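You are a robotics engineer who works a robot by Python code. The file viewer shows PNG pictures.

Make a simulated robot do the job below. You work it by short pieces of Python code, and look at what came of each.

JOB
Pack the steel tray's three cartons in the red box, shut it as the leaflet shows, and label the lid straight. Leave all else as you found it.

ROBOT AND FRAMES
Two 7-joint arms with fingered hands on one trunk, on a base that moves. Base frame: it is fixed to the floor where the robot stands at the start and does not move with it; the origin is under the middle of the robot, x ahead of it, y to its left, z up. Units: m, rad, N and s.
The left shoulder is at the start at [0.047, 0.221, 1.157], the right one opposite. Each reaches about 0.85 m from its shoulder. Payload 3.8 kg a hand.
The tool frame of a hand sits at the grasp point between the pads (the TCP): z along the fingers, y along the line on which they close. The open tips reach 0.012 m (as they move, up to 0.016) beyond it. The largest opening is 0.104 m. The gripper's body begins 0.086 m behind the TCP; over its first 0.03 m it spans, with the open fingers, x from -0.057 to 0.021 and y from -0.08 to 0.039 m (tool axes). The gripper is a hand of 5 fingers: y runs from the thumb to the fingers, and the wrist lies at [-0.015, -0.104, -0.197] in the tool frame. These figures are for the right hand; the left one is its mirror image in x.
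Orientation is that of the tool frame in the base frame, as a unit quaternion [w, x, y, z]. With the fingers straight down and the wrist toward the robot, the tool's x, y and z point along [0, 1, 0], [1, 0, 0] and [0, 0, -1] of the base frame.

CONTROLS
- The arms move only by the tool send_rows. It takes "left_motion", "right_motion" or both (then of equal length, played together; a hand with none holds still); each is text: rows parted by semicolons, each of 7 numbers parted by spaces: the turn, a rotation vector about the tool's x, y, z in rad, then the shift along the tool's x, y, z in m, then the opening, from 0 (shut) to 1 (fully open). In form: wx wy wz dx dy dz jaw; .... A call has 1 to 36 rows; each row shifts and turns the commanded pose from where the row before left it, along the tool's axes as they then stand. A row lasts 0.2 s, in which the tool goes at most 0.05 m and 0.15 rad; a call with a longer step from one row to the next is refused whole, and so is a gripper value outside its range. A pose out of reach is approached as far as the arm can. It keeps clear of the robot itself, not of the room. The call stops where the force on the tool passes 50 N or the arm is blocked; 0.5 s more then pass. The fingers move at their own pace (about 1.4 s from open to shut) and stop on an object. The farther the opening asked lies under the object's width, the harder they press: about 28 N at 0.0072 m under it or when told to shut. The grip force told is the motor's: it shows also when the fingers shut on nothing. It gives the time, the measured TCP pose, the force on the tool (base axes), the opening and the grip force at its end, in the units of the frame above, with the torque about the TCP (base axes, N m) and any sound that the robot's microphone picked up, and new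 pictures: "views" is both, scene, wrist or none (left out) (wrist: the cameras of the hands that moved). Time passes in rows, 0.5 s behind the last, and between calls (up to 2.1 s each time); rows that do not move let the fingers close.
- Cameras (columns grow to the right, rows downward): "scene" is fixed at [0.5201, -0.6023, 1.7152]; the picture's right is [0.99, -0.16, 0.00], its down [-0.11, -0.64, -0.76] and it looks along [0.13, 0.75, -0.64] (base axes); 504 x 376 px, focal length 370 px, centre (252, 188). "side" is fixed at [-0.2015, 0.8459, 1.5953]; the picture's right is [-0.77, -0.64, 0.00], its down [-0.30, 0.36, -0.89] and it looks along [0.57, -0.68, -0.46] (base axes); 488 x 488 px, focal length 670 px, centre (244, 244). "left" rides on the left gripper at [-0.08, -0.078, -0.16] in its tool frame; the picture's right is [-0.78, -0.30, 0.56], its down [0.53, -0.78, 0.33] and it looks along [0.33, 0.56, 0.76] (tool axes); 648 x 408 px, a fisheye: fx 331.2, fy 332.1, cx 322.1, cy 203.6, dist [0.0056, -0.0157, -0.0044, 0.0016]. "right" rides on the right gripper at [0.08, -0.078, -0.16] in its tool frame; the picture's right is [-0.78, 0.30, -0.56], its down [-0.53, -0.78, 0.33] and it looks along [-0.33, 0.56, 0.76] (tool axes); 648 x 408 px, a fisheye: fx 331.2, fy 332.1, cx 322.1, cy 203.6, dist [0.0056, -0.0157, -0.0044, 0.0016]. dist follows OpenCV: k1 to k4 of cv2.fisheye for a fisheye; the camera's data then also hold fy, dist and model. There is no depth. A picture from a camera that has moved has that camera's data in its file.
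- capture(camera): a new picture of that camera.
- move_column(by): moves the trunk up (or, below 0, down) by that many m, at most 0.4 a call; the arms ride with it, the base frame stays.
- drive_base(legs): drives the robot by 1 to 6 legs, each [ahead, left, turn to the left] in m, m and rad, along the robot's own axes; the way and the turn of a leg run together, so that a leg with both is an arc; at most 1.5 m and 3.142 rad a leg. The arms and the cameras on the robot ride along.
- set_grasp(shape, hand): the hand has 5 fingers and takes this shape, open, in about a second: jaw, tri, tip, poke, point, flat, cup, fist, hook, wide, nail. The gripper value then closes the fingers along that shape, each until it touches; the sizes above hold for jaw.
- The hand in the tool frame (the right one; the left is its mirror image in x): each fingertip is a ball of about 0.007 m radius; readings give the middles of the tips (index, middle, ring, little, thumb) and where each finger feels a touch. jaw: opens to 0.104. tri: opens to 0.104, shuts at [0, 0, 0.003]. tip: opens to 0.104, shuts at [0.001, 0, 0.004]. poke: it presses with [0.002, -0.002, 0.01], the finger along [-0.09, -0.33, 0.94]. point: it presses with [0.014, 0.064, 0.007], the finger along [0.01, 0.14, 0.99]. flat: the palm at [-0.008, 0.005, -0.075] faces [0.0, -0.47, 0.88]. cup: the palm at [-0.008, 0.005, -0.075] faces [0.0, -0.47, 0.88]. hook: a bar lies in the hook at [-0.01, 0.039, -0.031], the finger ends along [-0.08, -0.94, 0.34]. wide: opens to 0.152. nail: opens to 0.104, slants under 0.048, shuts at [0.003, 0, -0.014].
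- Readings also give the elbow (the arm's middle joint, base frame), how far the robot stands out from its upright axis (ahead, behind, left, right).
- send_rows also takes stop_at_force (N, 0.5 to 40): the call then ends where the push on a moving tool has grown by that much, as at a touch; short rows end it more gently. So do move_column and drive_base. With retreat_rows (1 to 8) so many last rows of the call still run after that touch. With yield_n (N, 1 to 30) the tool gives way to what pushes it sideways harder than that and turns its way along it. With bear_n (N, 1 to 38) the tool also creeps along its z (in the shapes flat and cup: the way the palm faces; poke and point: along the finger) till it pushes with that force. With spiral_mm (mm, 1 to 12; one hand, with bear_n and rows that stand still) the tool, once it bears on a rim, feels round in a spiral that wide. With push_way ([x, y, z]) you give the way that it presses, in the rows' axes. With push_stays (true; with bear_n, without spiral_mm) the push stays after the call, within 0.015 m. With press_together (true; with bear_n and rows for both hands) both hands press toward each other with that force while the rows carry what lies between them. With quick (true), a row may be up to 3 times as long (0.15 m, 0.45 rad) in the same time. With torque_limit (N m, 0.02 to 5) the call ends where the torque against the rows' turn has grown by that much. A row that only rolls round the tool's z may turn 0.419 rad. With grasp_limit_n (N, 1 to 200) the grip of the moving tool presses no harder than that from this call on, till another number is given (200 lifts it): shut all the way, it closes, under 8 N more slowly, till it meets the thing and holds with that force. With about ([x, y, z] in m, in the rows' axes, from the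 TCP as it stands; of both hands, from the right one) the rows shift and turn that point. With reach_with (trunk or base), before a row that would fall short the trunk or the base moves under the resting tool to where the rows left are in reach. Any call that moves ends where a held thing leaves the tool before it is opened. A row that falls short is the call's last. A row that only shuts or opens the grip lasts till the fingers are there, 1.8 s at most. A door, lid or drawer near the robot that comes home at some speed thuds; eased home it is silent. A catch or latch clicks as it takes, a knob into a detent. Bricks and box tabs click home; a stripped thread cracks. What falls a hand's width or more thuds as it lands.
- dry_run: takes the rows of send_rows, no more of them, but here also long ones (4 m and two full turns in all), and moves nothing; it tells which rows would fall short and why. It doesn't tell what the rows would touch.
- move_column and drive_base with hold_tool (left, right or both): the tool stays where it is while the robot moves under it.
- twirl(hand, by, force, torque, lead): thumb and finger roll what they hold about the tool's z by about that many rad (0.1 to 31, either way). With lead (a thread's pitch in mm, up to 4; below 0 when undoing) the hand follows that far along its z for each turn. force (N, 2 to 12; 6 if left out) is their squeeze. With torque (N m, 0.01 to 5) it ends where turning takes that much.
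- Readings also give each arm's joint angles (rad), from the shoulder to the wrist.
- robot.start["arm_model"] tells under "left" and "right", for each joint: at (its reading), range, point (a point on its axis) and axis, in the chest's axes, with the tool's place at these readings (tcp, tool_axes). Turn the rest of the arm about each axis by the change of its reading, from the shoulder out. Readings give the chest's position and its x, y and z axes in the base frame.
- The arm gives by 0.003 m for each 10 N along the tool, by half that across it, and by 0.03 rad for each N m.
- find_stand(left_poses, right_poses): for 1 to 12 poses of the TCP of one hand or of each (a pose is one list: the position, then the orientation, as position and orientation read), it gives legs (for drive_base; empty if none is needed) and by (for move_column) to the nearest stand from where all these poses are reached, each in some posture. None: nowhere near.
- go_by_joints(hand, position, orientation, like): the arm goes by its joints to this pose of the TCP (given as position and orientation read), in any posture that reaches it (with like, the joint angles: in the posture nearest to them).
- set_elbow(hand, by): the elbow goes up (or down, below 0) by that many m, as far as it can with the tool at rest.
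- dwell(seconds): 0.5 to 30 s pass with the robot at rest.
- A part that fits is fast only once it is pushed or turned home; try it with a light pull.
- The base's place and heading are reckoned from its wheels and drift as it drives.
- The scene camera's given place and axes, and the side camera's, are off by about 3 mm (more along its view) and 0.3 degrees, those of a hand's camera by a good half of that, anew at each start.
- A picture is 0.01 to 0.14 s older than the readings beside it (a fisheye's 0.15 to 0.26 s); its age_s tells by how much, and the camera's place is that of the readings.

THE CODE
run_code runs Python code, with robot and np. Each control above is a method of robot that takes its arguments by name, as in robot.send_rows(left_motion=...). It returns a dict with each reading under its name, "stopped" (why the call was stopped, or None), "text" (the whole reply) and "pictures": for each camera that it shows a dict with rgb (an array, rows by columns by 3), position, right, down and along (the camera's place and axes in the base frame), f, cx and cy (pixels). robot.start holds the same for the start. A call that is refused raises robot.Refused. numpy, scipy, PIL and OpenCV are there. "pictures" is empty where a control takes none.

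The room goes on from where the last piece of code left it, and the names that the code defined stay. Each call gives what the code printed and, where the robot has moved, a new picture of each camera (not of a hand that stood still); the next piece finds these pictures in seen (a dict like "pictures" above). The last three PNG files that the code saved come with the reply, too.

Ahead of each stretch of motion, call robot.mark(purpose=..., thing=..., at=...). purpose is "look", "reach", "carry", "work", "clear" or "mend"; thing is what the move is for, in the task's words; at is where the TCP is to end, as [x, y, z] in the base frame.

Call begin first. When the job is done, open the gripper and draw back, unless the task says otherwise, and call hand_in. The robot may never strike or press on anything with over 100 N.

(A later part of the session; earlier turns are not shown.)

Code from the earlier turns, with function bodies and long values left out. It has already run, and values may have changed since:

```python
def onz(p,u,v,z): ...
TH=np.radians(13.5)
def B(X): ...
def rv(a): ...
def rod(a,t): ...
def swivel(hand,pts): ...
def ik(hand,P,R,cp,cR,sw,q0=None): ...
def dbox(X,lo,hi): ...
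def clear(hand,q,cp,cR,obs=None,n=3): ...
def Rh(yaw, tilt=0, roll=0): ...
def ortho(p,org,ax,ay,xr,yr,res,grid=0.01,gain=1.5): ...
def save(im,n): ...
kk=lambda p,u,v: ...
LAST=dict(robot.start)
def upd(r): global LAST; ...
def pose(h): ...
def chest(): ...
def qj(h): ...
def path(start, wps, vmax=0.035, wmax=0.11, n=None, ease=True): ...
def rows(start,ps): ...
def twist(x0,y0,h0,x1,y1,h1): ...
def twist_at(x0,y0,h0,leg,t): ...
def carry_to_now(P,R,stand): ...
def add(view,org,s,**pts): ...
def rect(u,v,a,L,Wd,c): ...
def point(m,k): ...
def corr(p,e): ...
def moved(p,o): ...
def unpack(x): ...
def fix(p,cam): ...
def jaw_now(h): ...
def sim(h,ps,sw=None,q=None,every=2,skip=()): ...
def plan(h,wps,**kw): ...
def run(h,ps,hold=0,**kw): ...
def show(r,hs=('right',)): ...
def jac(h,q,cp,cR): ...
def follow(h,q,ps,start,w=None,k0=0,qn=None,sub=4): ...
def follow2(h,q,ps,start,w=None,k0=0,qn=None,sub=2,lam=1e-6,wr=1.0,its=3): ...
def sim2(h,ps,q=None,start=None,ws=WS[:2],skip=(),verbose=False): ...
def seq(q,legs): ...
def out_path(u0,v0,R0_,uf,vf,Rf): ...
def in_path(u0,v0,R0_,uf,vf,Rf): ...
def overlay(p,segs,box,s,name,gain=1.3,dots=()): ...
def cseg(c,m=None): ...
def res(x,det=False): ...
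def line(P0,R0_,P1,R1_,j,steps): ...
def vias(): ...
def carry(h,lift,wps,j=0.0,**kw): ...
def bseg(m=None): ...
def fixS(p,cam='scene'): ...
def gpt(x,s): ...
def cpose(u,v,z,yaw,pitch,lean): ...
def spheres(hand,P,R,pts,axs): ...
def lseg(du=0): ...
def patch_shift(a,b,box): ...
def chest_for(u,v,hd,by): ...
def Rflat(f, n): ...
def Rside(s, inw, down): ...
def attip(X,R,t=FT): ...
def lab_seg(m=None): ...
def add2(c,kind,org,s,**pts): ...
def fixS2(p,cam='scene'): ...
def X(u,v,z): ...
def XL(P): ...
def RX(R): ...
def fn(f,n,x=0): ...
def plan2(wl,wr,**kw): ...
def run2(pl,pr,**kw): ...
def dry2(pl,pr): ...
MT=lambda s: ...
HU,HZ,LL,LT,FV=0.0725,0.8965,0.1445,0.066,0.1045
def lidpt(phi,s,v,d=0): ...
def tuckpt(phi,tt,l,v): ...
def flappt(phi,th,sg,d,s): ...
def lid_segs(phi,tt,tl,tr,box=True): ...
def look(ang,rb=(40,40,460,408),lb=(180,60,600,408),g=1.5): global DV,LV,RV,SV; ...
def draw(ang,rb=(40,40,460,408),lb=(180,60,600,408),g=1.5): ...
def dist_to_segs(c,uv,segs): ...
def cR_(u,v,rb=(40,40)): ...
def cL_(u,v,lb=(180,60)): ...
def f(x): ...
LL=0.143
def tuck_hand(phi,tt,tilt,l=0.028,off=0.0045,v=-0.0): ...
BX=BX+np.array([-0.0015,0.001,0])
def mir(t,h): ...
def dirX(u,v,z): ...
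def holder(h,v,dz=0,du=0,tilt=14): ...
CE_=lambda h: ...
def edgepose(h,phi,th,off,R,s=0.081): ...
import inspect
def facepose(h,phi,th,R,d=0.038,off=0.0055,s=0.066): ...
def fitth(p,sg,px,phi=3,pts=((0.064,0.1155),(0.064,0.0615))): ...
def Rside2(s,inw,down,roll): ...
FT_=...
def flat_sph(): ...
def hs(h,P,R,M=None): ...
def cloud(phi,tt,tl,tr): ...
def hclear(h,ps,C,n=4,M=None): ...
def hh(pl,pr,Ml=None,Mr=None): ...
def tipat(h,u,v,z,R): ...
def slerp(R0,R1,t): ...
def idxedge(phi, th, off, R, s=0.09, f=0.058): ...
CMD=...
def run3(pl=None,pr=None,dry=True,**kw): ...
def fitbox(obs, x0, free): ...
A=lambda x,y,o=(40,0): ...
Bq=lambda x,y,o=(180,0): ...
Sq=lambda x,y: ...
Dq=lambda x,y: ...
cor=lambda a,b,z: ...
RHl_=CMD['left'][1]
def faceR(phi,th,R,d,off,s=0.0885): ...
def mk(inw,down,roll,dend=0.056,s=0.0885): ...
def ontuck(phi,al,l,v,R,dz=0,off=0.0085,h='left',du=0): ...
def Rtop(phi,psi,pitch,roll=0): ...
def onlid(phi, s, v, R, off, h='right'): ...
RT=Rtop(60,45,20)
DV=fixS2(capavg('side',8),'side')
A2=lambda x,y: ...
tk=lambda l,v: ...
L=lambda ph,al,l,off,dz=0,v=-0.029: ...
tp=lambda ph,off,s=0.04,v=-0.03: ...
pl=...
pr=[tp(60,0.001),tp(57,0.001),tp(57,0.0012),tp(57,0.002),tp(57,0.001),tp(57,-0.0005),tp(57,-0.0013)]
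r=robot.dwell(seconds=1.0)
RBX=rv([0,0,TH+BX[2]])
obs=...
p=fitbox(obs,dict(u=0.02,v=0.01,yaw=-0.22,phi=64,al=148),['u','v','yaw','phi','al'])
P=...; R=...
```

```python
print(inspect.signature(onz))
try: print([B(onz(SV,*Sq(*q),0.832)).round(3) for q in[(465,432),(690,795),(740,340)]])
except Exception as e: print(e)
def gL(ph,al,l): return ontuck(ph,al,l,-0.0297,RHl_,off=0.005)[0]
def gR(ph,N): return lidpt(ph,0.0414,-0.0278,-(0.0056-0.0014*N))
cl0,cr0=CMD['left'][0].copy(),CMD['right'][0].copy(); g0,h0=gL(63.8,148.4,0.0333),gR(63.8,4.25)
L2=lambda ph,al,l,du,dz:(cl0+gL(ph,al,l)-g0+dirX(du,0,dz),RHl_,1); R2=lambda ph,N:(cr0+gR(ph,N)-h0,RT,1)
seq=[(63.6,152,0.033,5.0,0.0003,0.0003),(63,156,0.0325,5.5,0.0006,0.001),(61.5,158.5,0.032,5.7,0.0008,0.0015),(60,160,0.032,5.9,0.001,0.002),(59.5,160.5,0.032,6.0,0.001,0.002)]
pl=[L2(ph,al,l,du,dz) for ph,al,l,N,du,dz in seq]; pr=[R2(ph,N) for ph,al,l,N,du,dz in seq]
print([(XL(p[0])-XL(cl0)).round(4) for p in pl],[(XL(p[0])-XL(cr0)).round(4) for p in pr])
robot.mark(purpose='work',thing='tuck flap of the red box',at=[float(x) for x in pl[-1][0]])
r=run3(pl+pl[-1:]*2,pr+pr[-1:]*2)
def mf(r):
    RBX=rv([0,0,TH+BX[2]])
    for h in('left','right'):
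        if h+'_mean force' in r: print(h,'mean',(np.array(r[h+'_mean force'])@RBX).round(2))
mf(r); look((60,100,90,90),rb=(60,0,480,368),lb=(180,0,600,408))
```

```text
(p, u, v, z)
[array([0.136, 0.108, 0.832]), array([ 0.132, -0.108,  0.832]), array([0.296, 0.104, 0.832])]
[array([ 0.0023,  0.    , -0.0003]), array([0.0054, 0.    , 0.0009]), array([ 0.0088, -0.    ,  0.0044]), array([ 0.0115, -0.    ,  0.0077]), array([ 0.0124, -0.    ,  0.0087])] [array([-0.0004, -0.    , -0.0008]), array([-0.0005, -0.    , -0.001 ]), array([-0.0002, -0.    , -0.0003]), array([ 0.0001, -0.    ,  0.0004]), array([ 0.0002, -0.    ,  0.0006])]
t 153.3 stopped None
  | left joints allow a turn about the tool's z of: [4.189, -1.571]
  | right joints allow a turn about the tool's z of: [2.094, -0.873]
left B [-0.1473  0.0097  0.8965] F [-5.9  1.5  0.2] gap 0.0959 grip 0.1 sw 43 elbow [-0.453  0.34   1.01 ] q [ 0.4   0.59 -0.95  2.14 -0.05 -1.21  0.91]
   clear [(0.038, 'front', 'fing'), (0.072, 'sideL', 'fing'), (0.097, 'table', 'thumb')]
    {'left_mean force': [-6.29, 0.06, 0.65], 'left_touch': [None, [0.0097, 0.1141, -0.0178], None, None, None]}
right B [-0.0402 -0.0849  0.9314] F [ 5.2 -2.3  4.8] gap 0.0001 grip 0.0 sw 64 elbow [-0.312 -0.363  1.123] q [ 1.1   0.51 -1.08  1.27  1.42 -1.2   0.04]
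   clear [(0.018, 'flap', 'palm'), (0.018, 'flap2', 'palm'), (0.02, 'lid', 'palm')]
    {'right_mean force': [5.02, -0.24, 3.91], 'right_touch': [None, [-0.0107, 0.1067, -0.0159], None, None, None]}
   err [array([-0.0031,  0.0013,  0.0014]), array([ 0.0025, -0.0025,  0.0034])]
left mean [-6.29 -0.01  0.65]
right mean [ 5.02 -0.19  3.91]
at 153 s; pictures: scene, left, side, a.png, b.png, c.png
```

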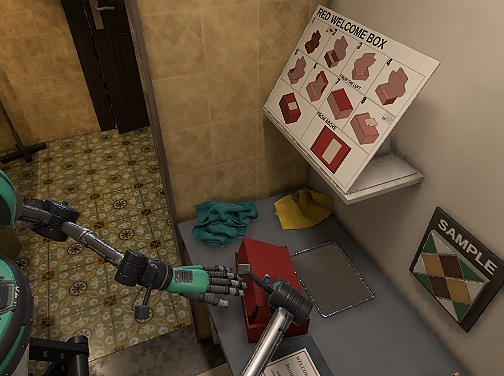

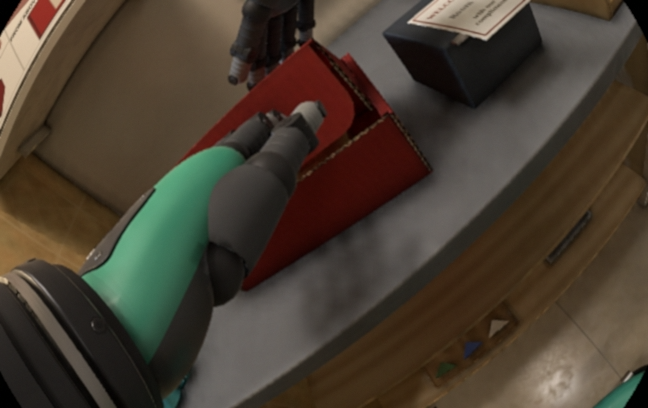

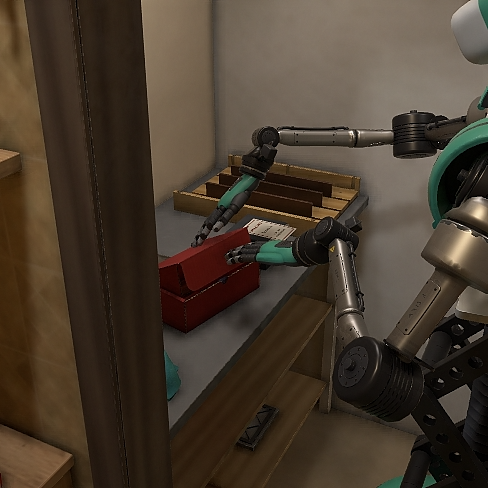

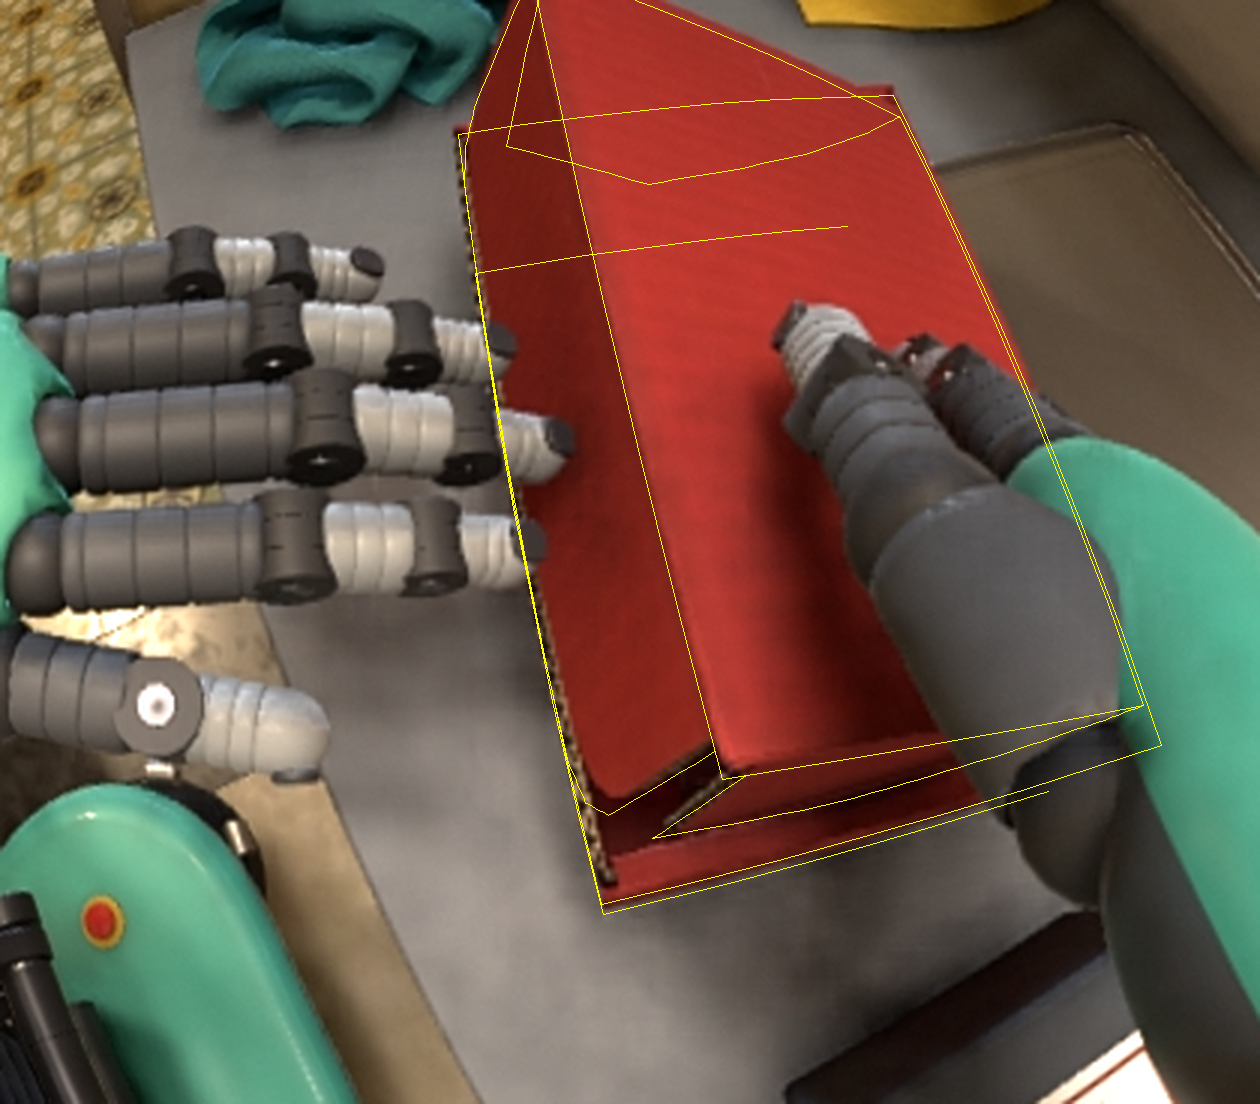

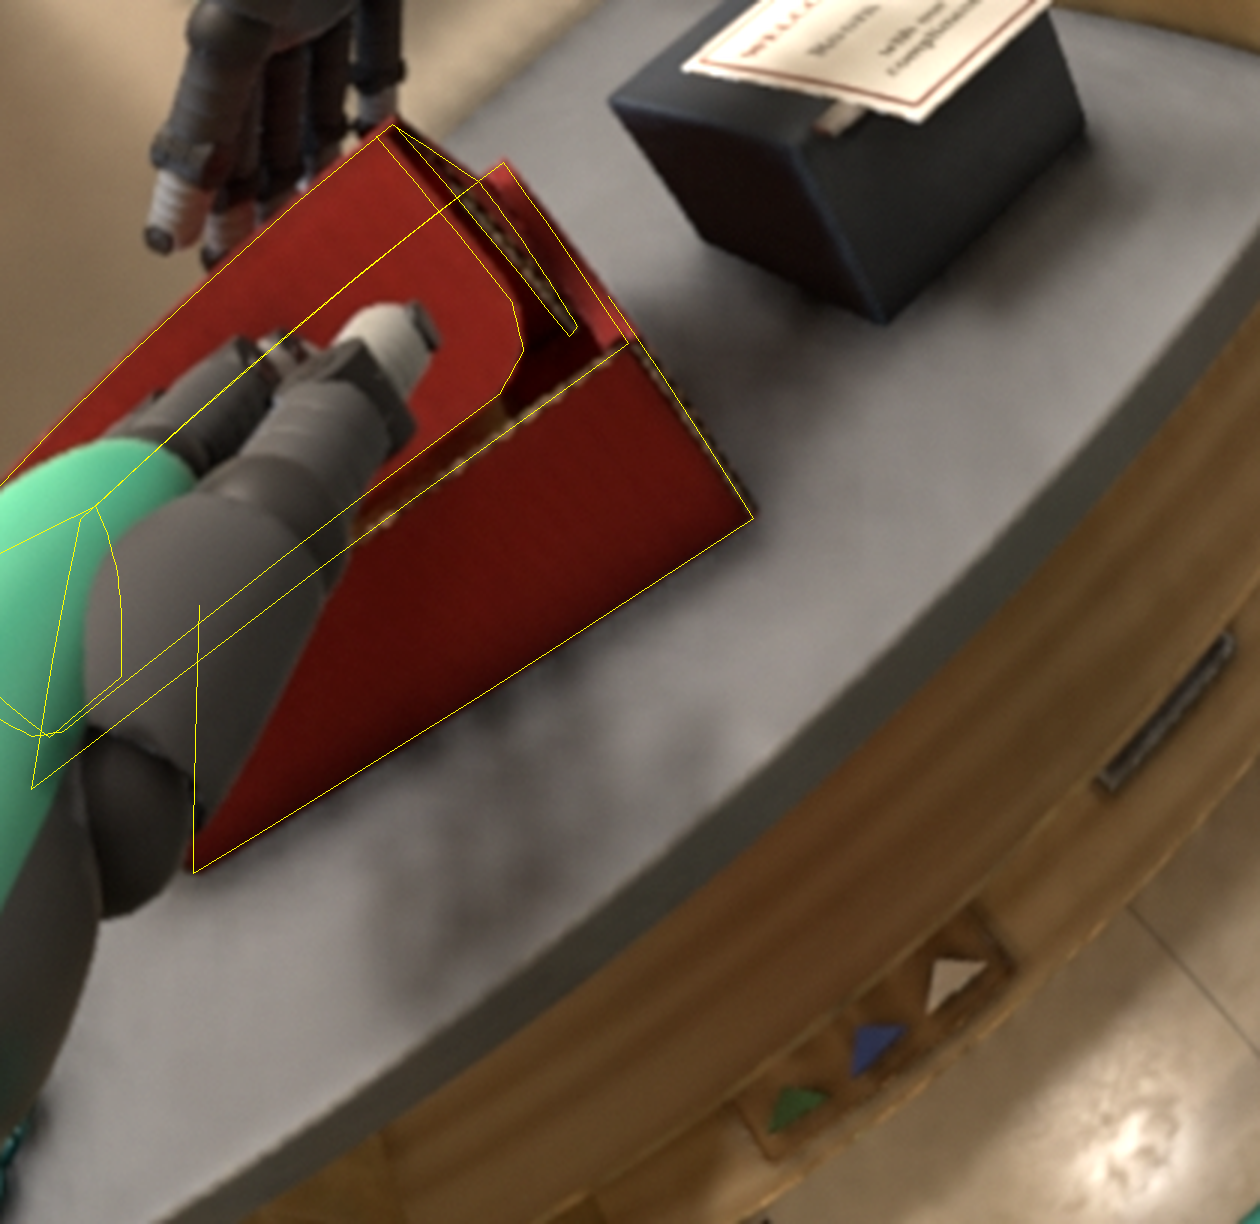

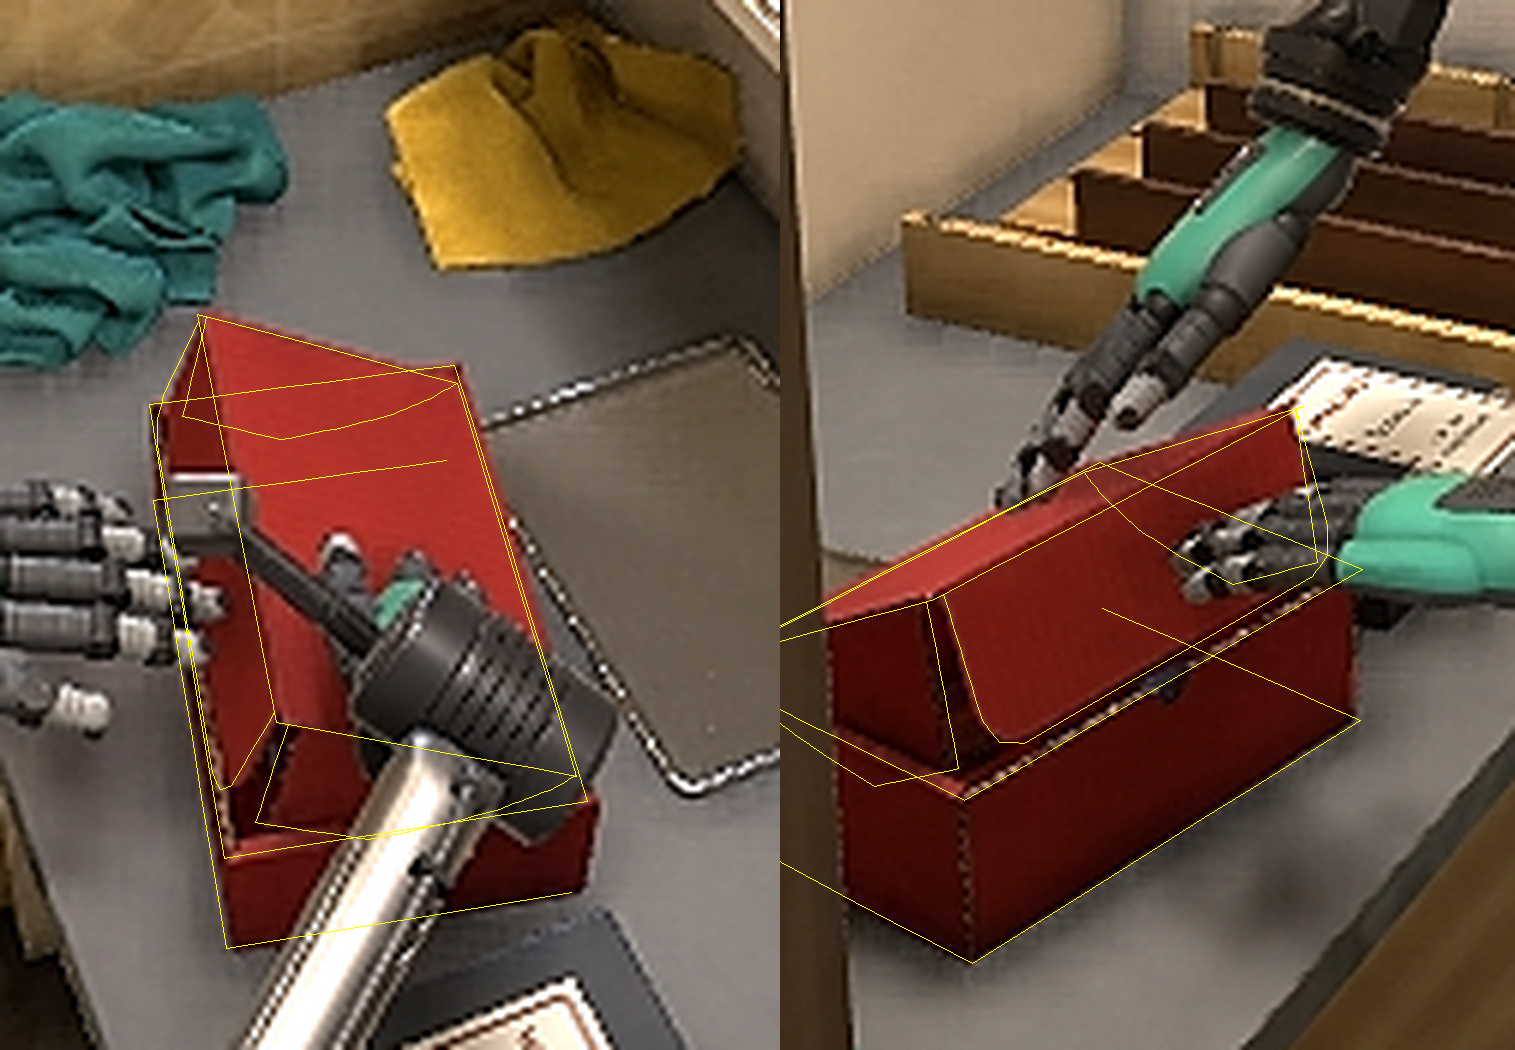

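```python
seq=[(59.7,165,0.0315,6.7,0.0011,0.0018),(60,170,0.031,7.5,0.0012,0.0012),(61,173,0.0305,7.9,0.0012,0.0005),(63,174,0.0305,7.9,0.0012,0.0),(66,174,0.0305,7.7,0.001,-0.0005),(68.5,173.5,0.0305,7.3,0.0008,-0.001)]
pl=[L2(ph,al,l,du,dz) for ph,al,l,N,du,dz in seq]; pr=[R2(ph,N) for ph,al,l,N,du,dz in seq]
robot.mark(purpose='work',thing='tuck flap of the red box',at=[float(x) for x in pl[-1][0]])
r=run3(pl+pl[-1:]*2,pr+pr[-1:]*2)
mf(r); look((68.5,105,90,90),rb=(60,0,480,368),lb=(180,0,600,408))
```

```text
t 155.1 stopped None
  | left joints allow a turn about the tool's z of: [4.363, -1.571]
  | right joints allow a turn about the tool's z of: [2.094, -0.873]
left B [-0.1497  0.0118  0.8703] F [-4.6  1.  -0.7] gap 0.0959 grip 0.0 sw 44 elbow [-0.458  0.342  1.011] q [ 0.38  0.6  -0.98  2.09 -0.09 -1.15  0.95]
   clear [(0.019, 'front', 'fing'), (0.062, 'sideL', 'fing'), (0.073, 'table', 'fing')]
    {'left_mean force': [-4.17, 0.01, -0.43], 'left_touch': [None, [0.0105, 0.1139, -0.0183], None, None, None]}
right B [-0.0432 -0.0824  0.9241] F [ 5.1 -1.2  6.6] gap 0.0001 grip 0.1 sw 64 elbow [-0.32  -0.366  1.119] q [ 1.08  0.52 -1.08  1.28  1.41 -1.18  0.04]
   clear [(0.021, 'flap', 'palm'), (0.021, 'flap2', 'palm'), (0.023, 'lid', 'palm')]
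    {'right_mean force': [5.48, -0.41, 6.05], 'right_touch': [None, [-0.01, 0.1056, -0.0138], None, None, None]}
   err [array([-0.0025,  0.0026, -0.0004]), array([ 0.0025, -0.0008,  0.0038])]
left mean [-4.17 -0.03 -0.43]
right mean [ 5.48 -0.35  6.05]
at 155 s; pictures: scene, right, left, side, a.png, b.png, c.png
```

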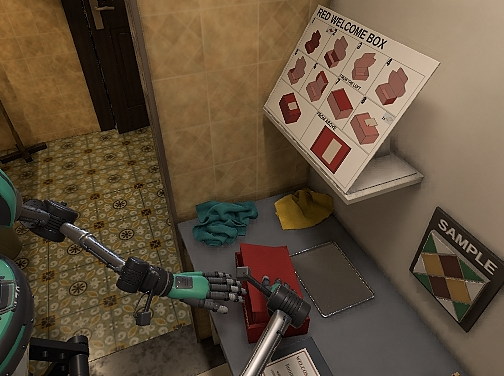

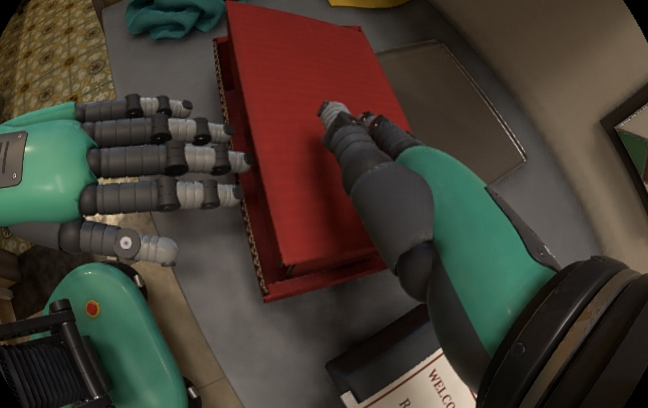

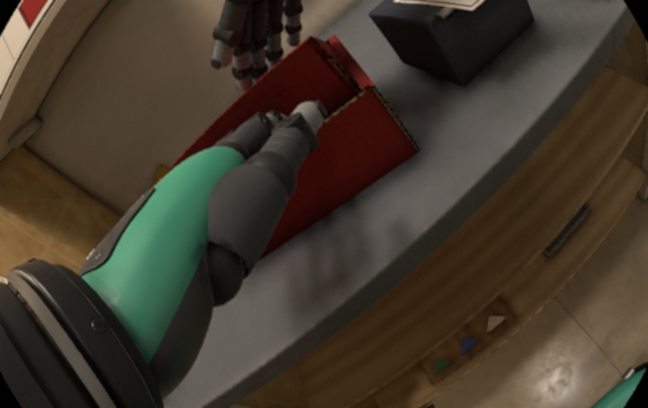

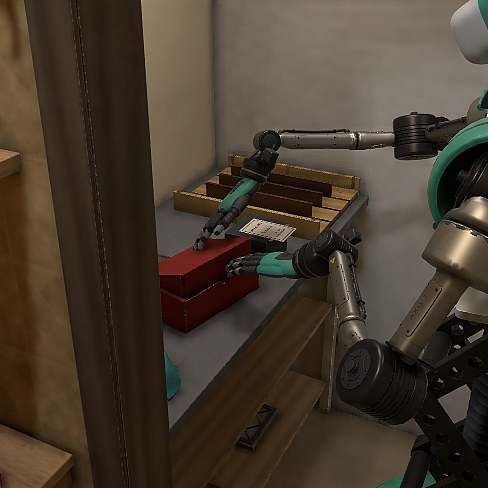

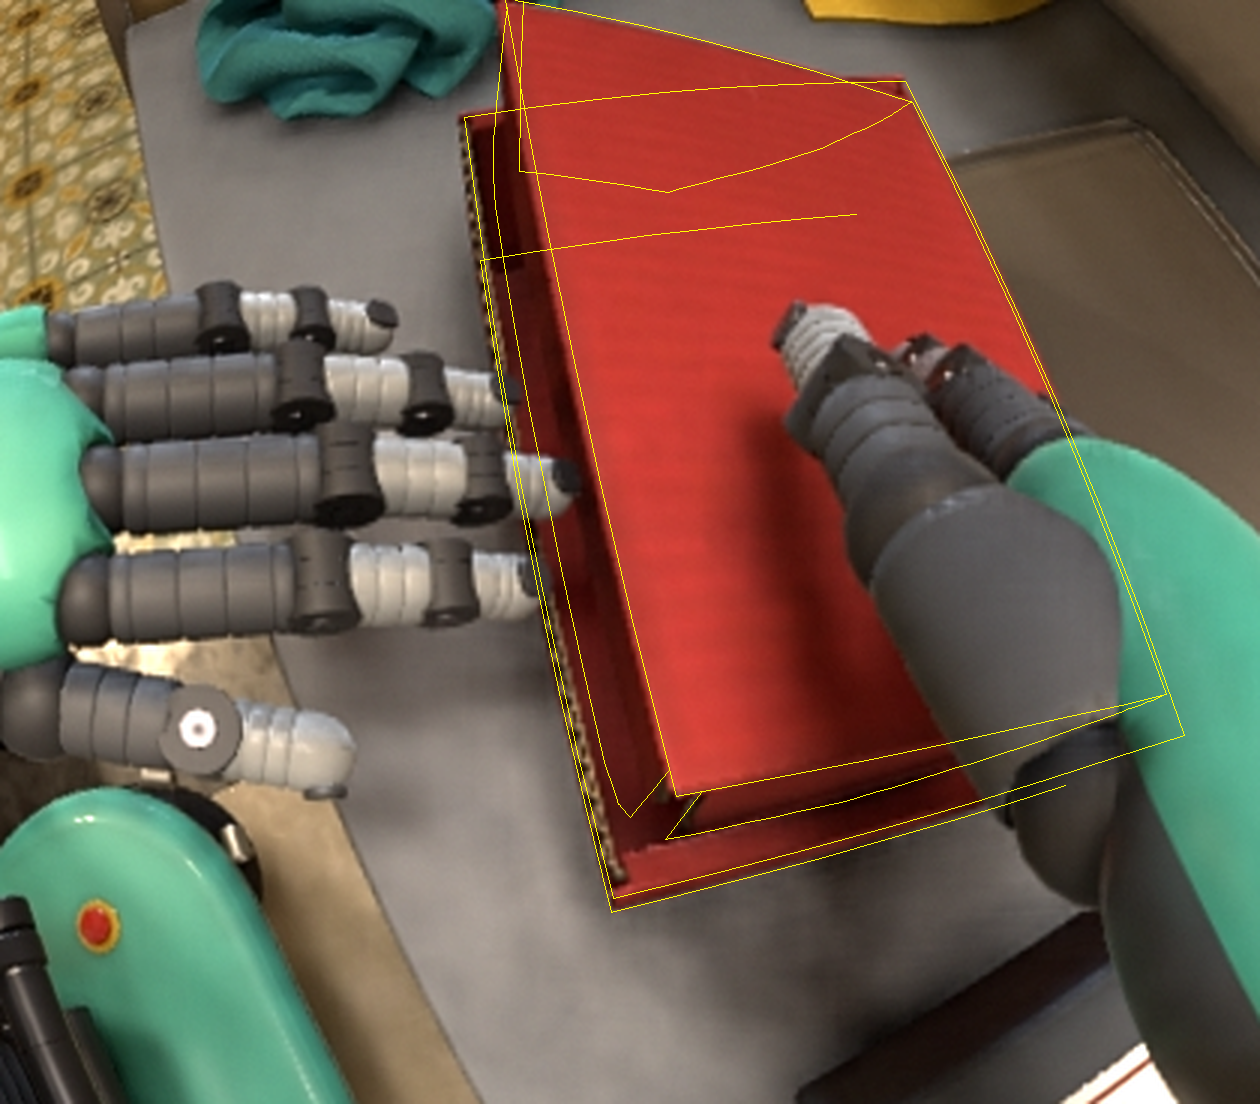

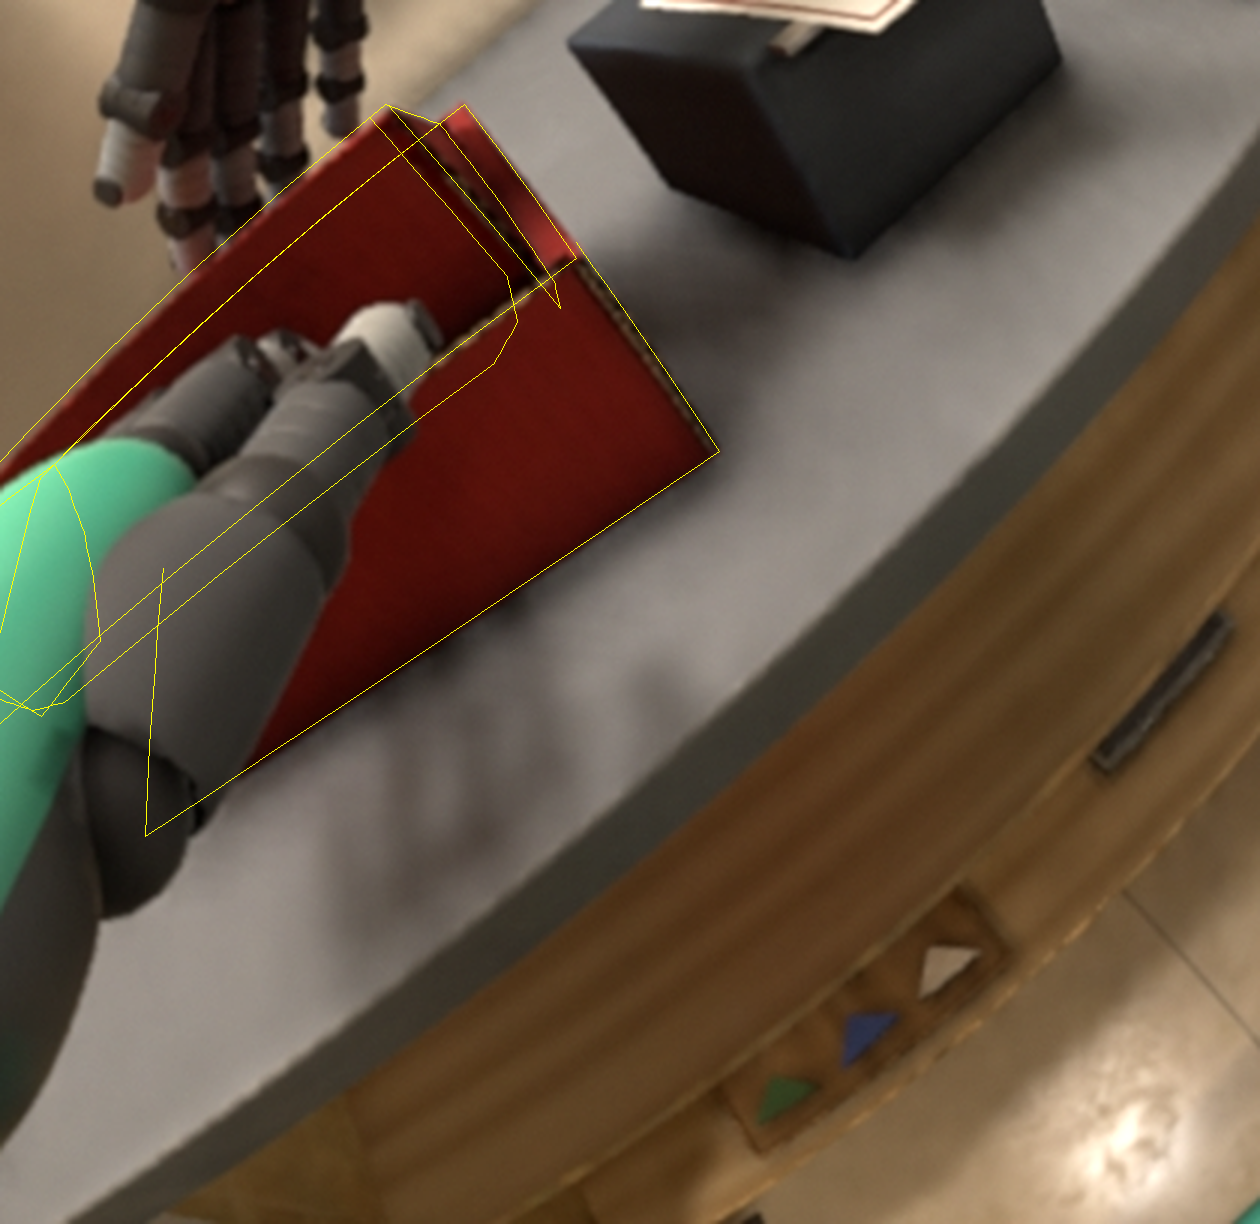

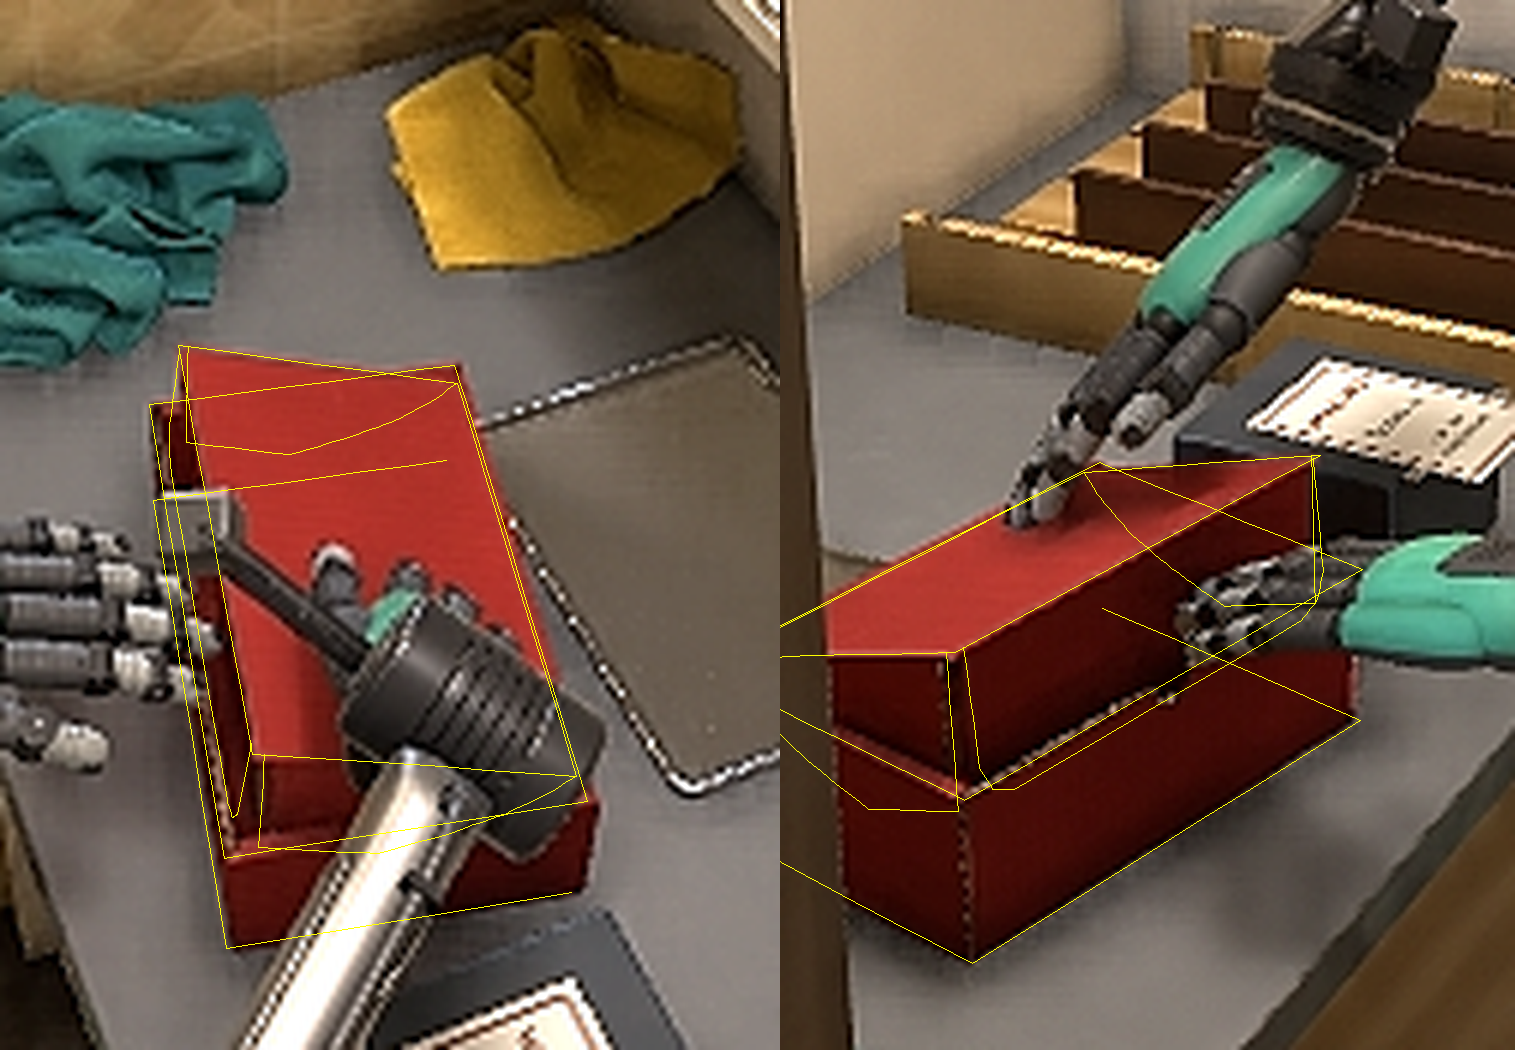

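```python
print(XL(CMD['left'][0]+RHl_@mir(FT_[1],'left')),XL(CMD['right'][0]+RT@FT_[1]))
tl_=lambda u,v,z:tipat('left',u,v,z,RHl_)
pl=[tl_(-0.071,-0.029,0.917),tl_(-0.083,-0.024,0.928),tl_(-0.085,-0.012,0.953),tl_(-0.068,0.002,0.964),tl_(-0.051,0.008,0.956),tl_(-0.049,0.008,0.942),tl_(-0.051,0.008,0.926),tl_(-0.053,0.008,0.911),tl_(-0.054,0.008,0.900),tl_(-0.054,0.008,0.894),tl_(-0.054,0.008,0.894),tl_(-0.054,0.008,0.894)]
c=R2(69,6.0); c2_=R2(69.5,5.5); u0=XL(c2_[0]+RT@FT_[1])
pr=[c,c2_,c2_,c2_,c2_,c2_]+[tipat('right',*(u0+np.array(d)),RT) for d in[(0,0,0.008),(-0.003,-0.012,0.028),(-0.01,-0.036,0.048),(-0.02,-0.062,0.06),(-0.025,-0.075,0.064),(-0.025,-0.075,0.064)]]
print(hh(pl,pr))
robot.mark(purpose='work',thing='lid of the red box',at=[float(x) for x in pl[-1][0]])
r=run3(pl,pr)
mf(r); look((90,90,90,90),rb=(60,0,480,368),lb=(180,0,600,408))
P,R=pose('left'); print([XL(P+R@np.array(t)).round(4) for t in LAST['left_fingertips']])
```

```text
[-0.0663 -0.0293  0.9152] [ 0.0318 -0.0277  0.9101]
(0.032, 'index', 'thumb', 4)
t 157.8 stopped None
  | left joints allow a turn about the tool's z of: [4.189, -1.92]
  | right joints allow a turn about the tool's z of: [2.618, -1.396]
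left B [-0.1288  0.0435  0.8505] F [-0.8 -0.   2.8] gap 0.0959 grip 0.1 sw 48 elbow [-0.467  0.363  1.016] q [ 0.36  0.66 -0.93  2.02 -0.04 -1.02  0.93]
   clear [(-0.008, 'front', 'fing'), (0.02, 'sideL', 'fing'), (0.048, 'table', 'thumb')]
    {'left_touch': [None, [0.0112, 0.1063, -0.0144], None, None, None]}
right B [-0.0898 -0.151   0.9858] F [-0.2  0.3 -0.3] gap 0.0001 grip 0.1 sw 68 elbow [-0.354 -0.432  1.145] q [ 1.08  0.79 -1.01  1.58  1.52 -1.3   0.09]
   clear [(0.068, 'flap', 'palm'), (0.074, 'flap2', 'palm'), (0.087, 'disp', 'fing')]
   err [array([-0.0026,  0.0011,  0.0011]), array([-0.0022, -0.0026, -0.0001])]
[array([-0.0671, -0.0148,  0.8976]), array([-0.0561,  0.008 ,  0.8969]), array([-0.0669,  0.03  ,  0.8991]), array([-0.0899,  0.0519,  0.9044]), array([-0.1101, -0.0447,  0.9103])]
at 158 s; pictures: scene, right, left, side, a.png, b.png, c.png
```

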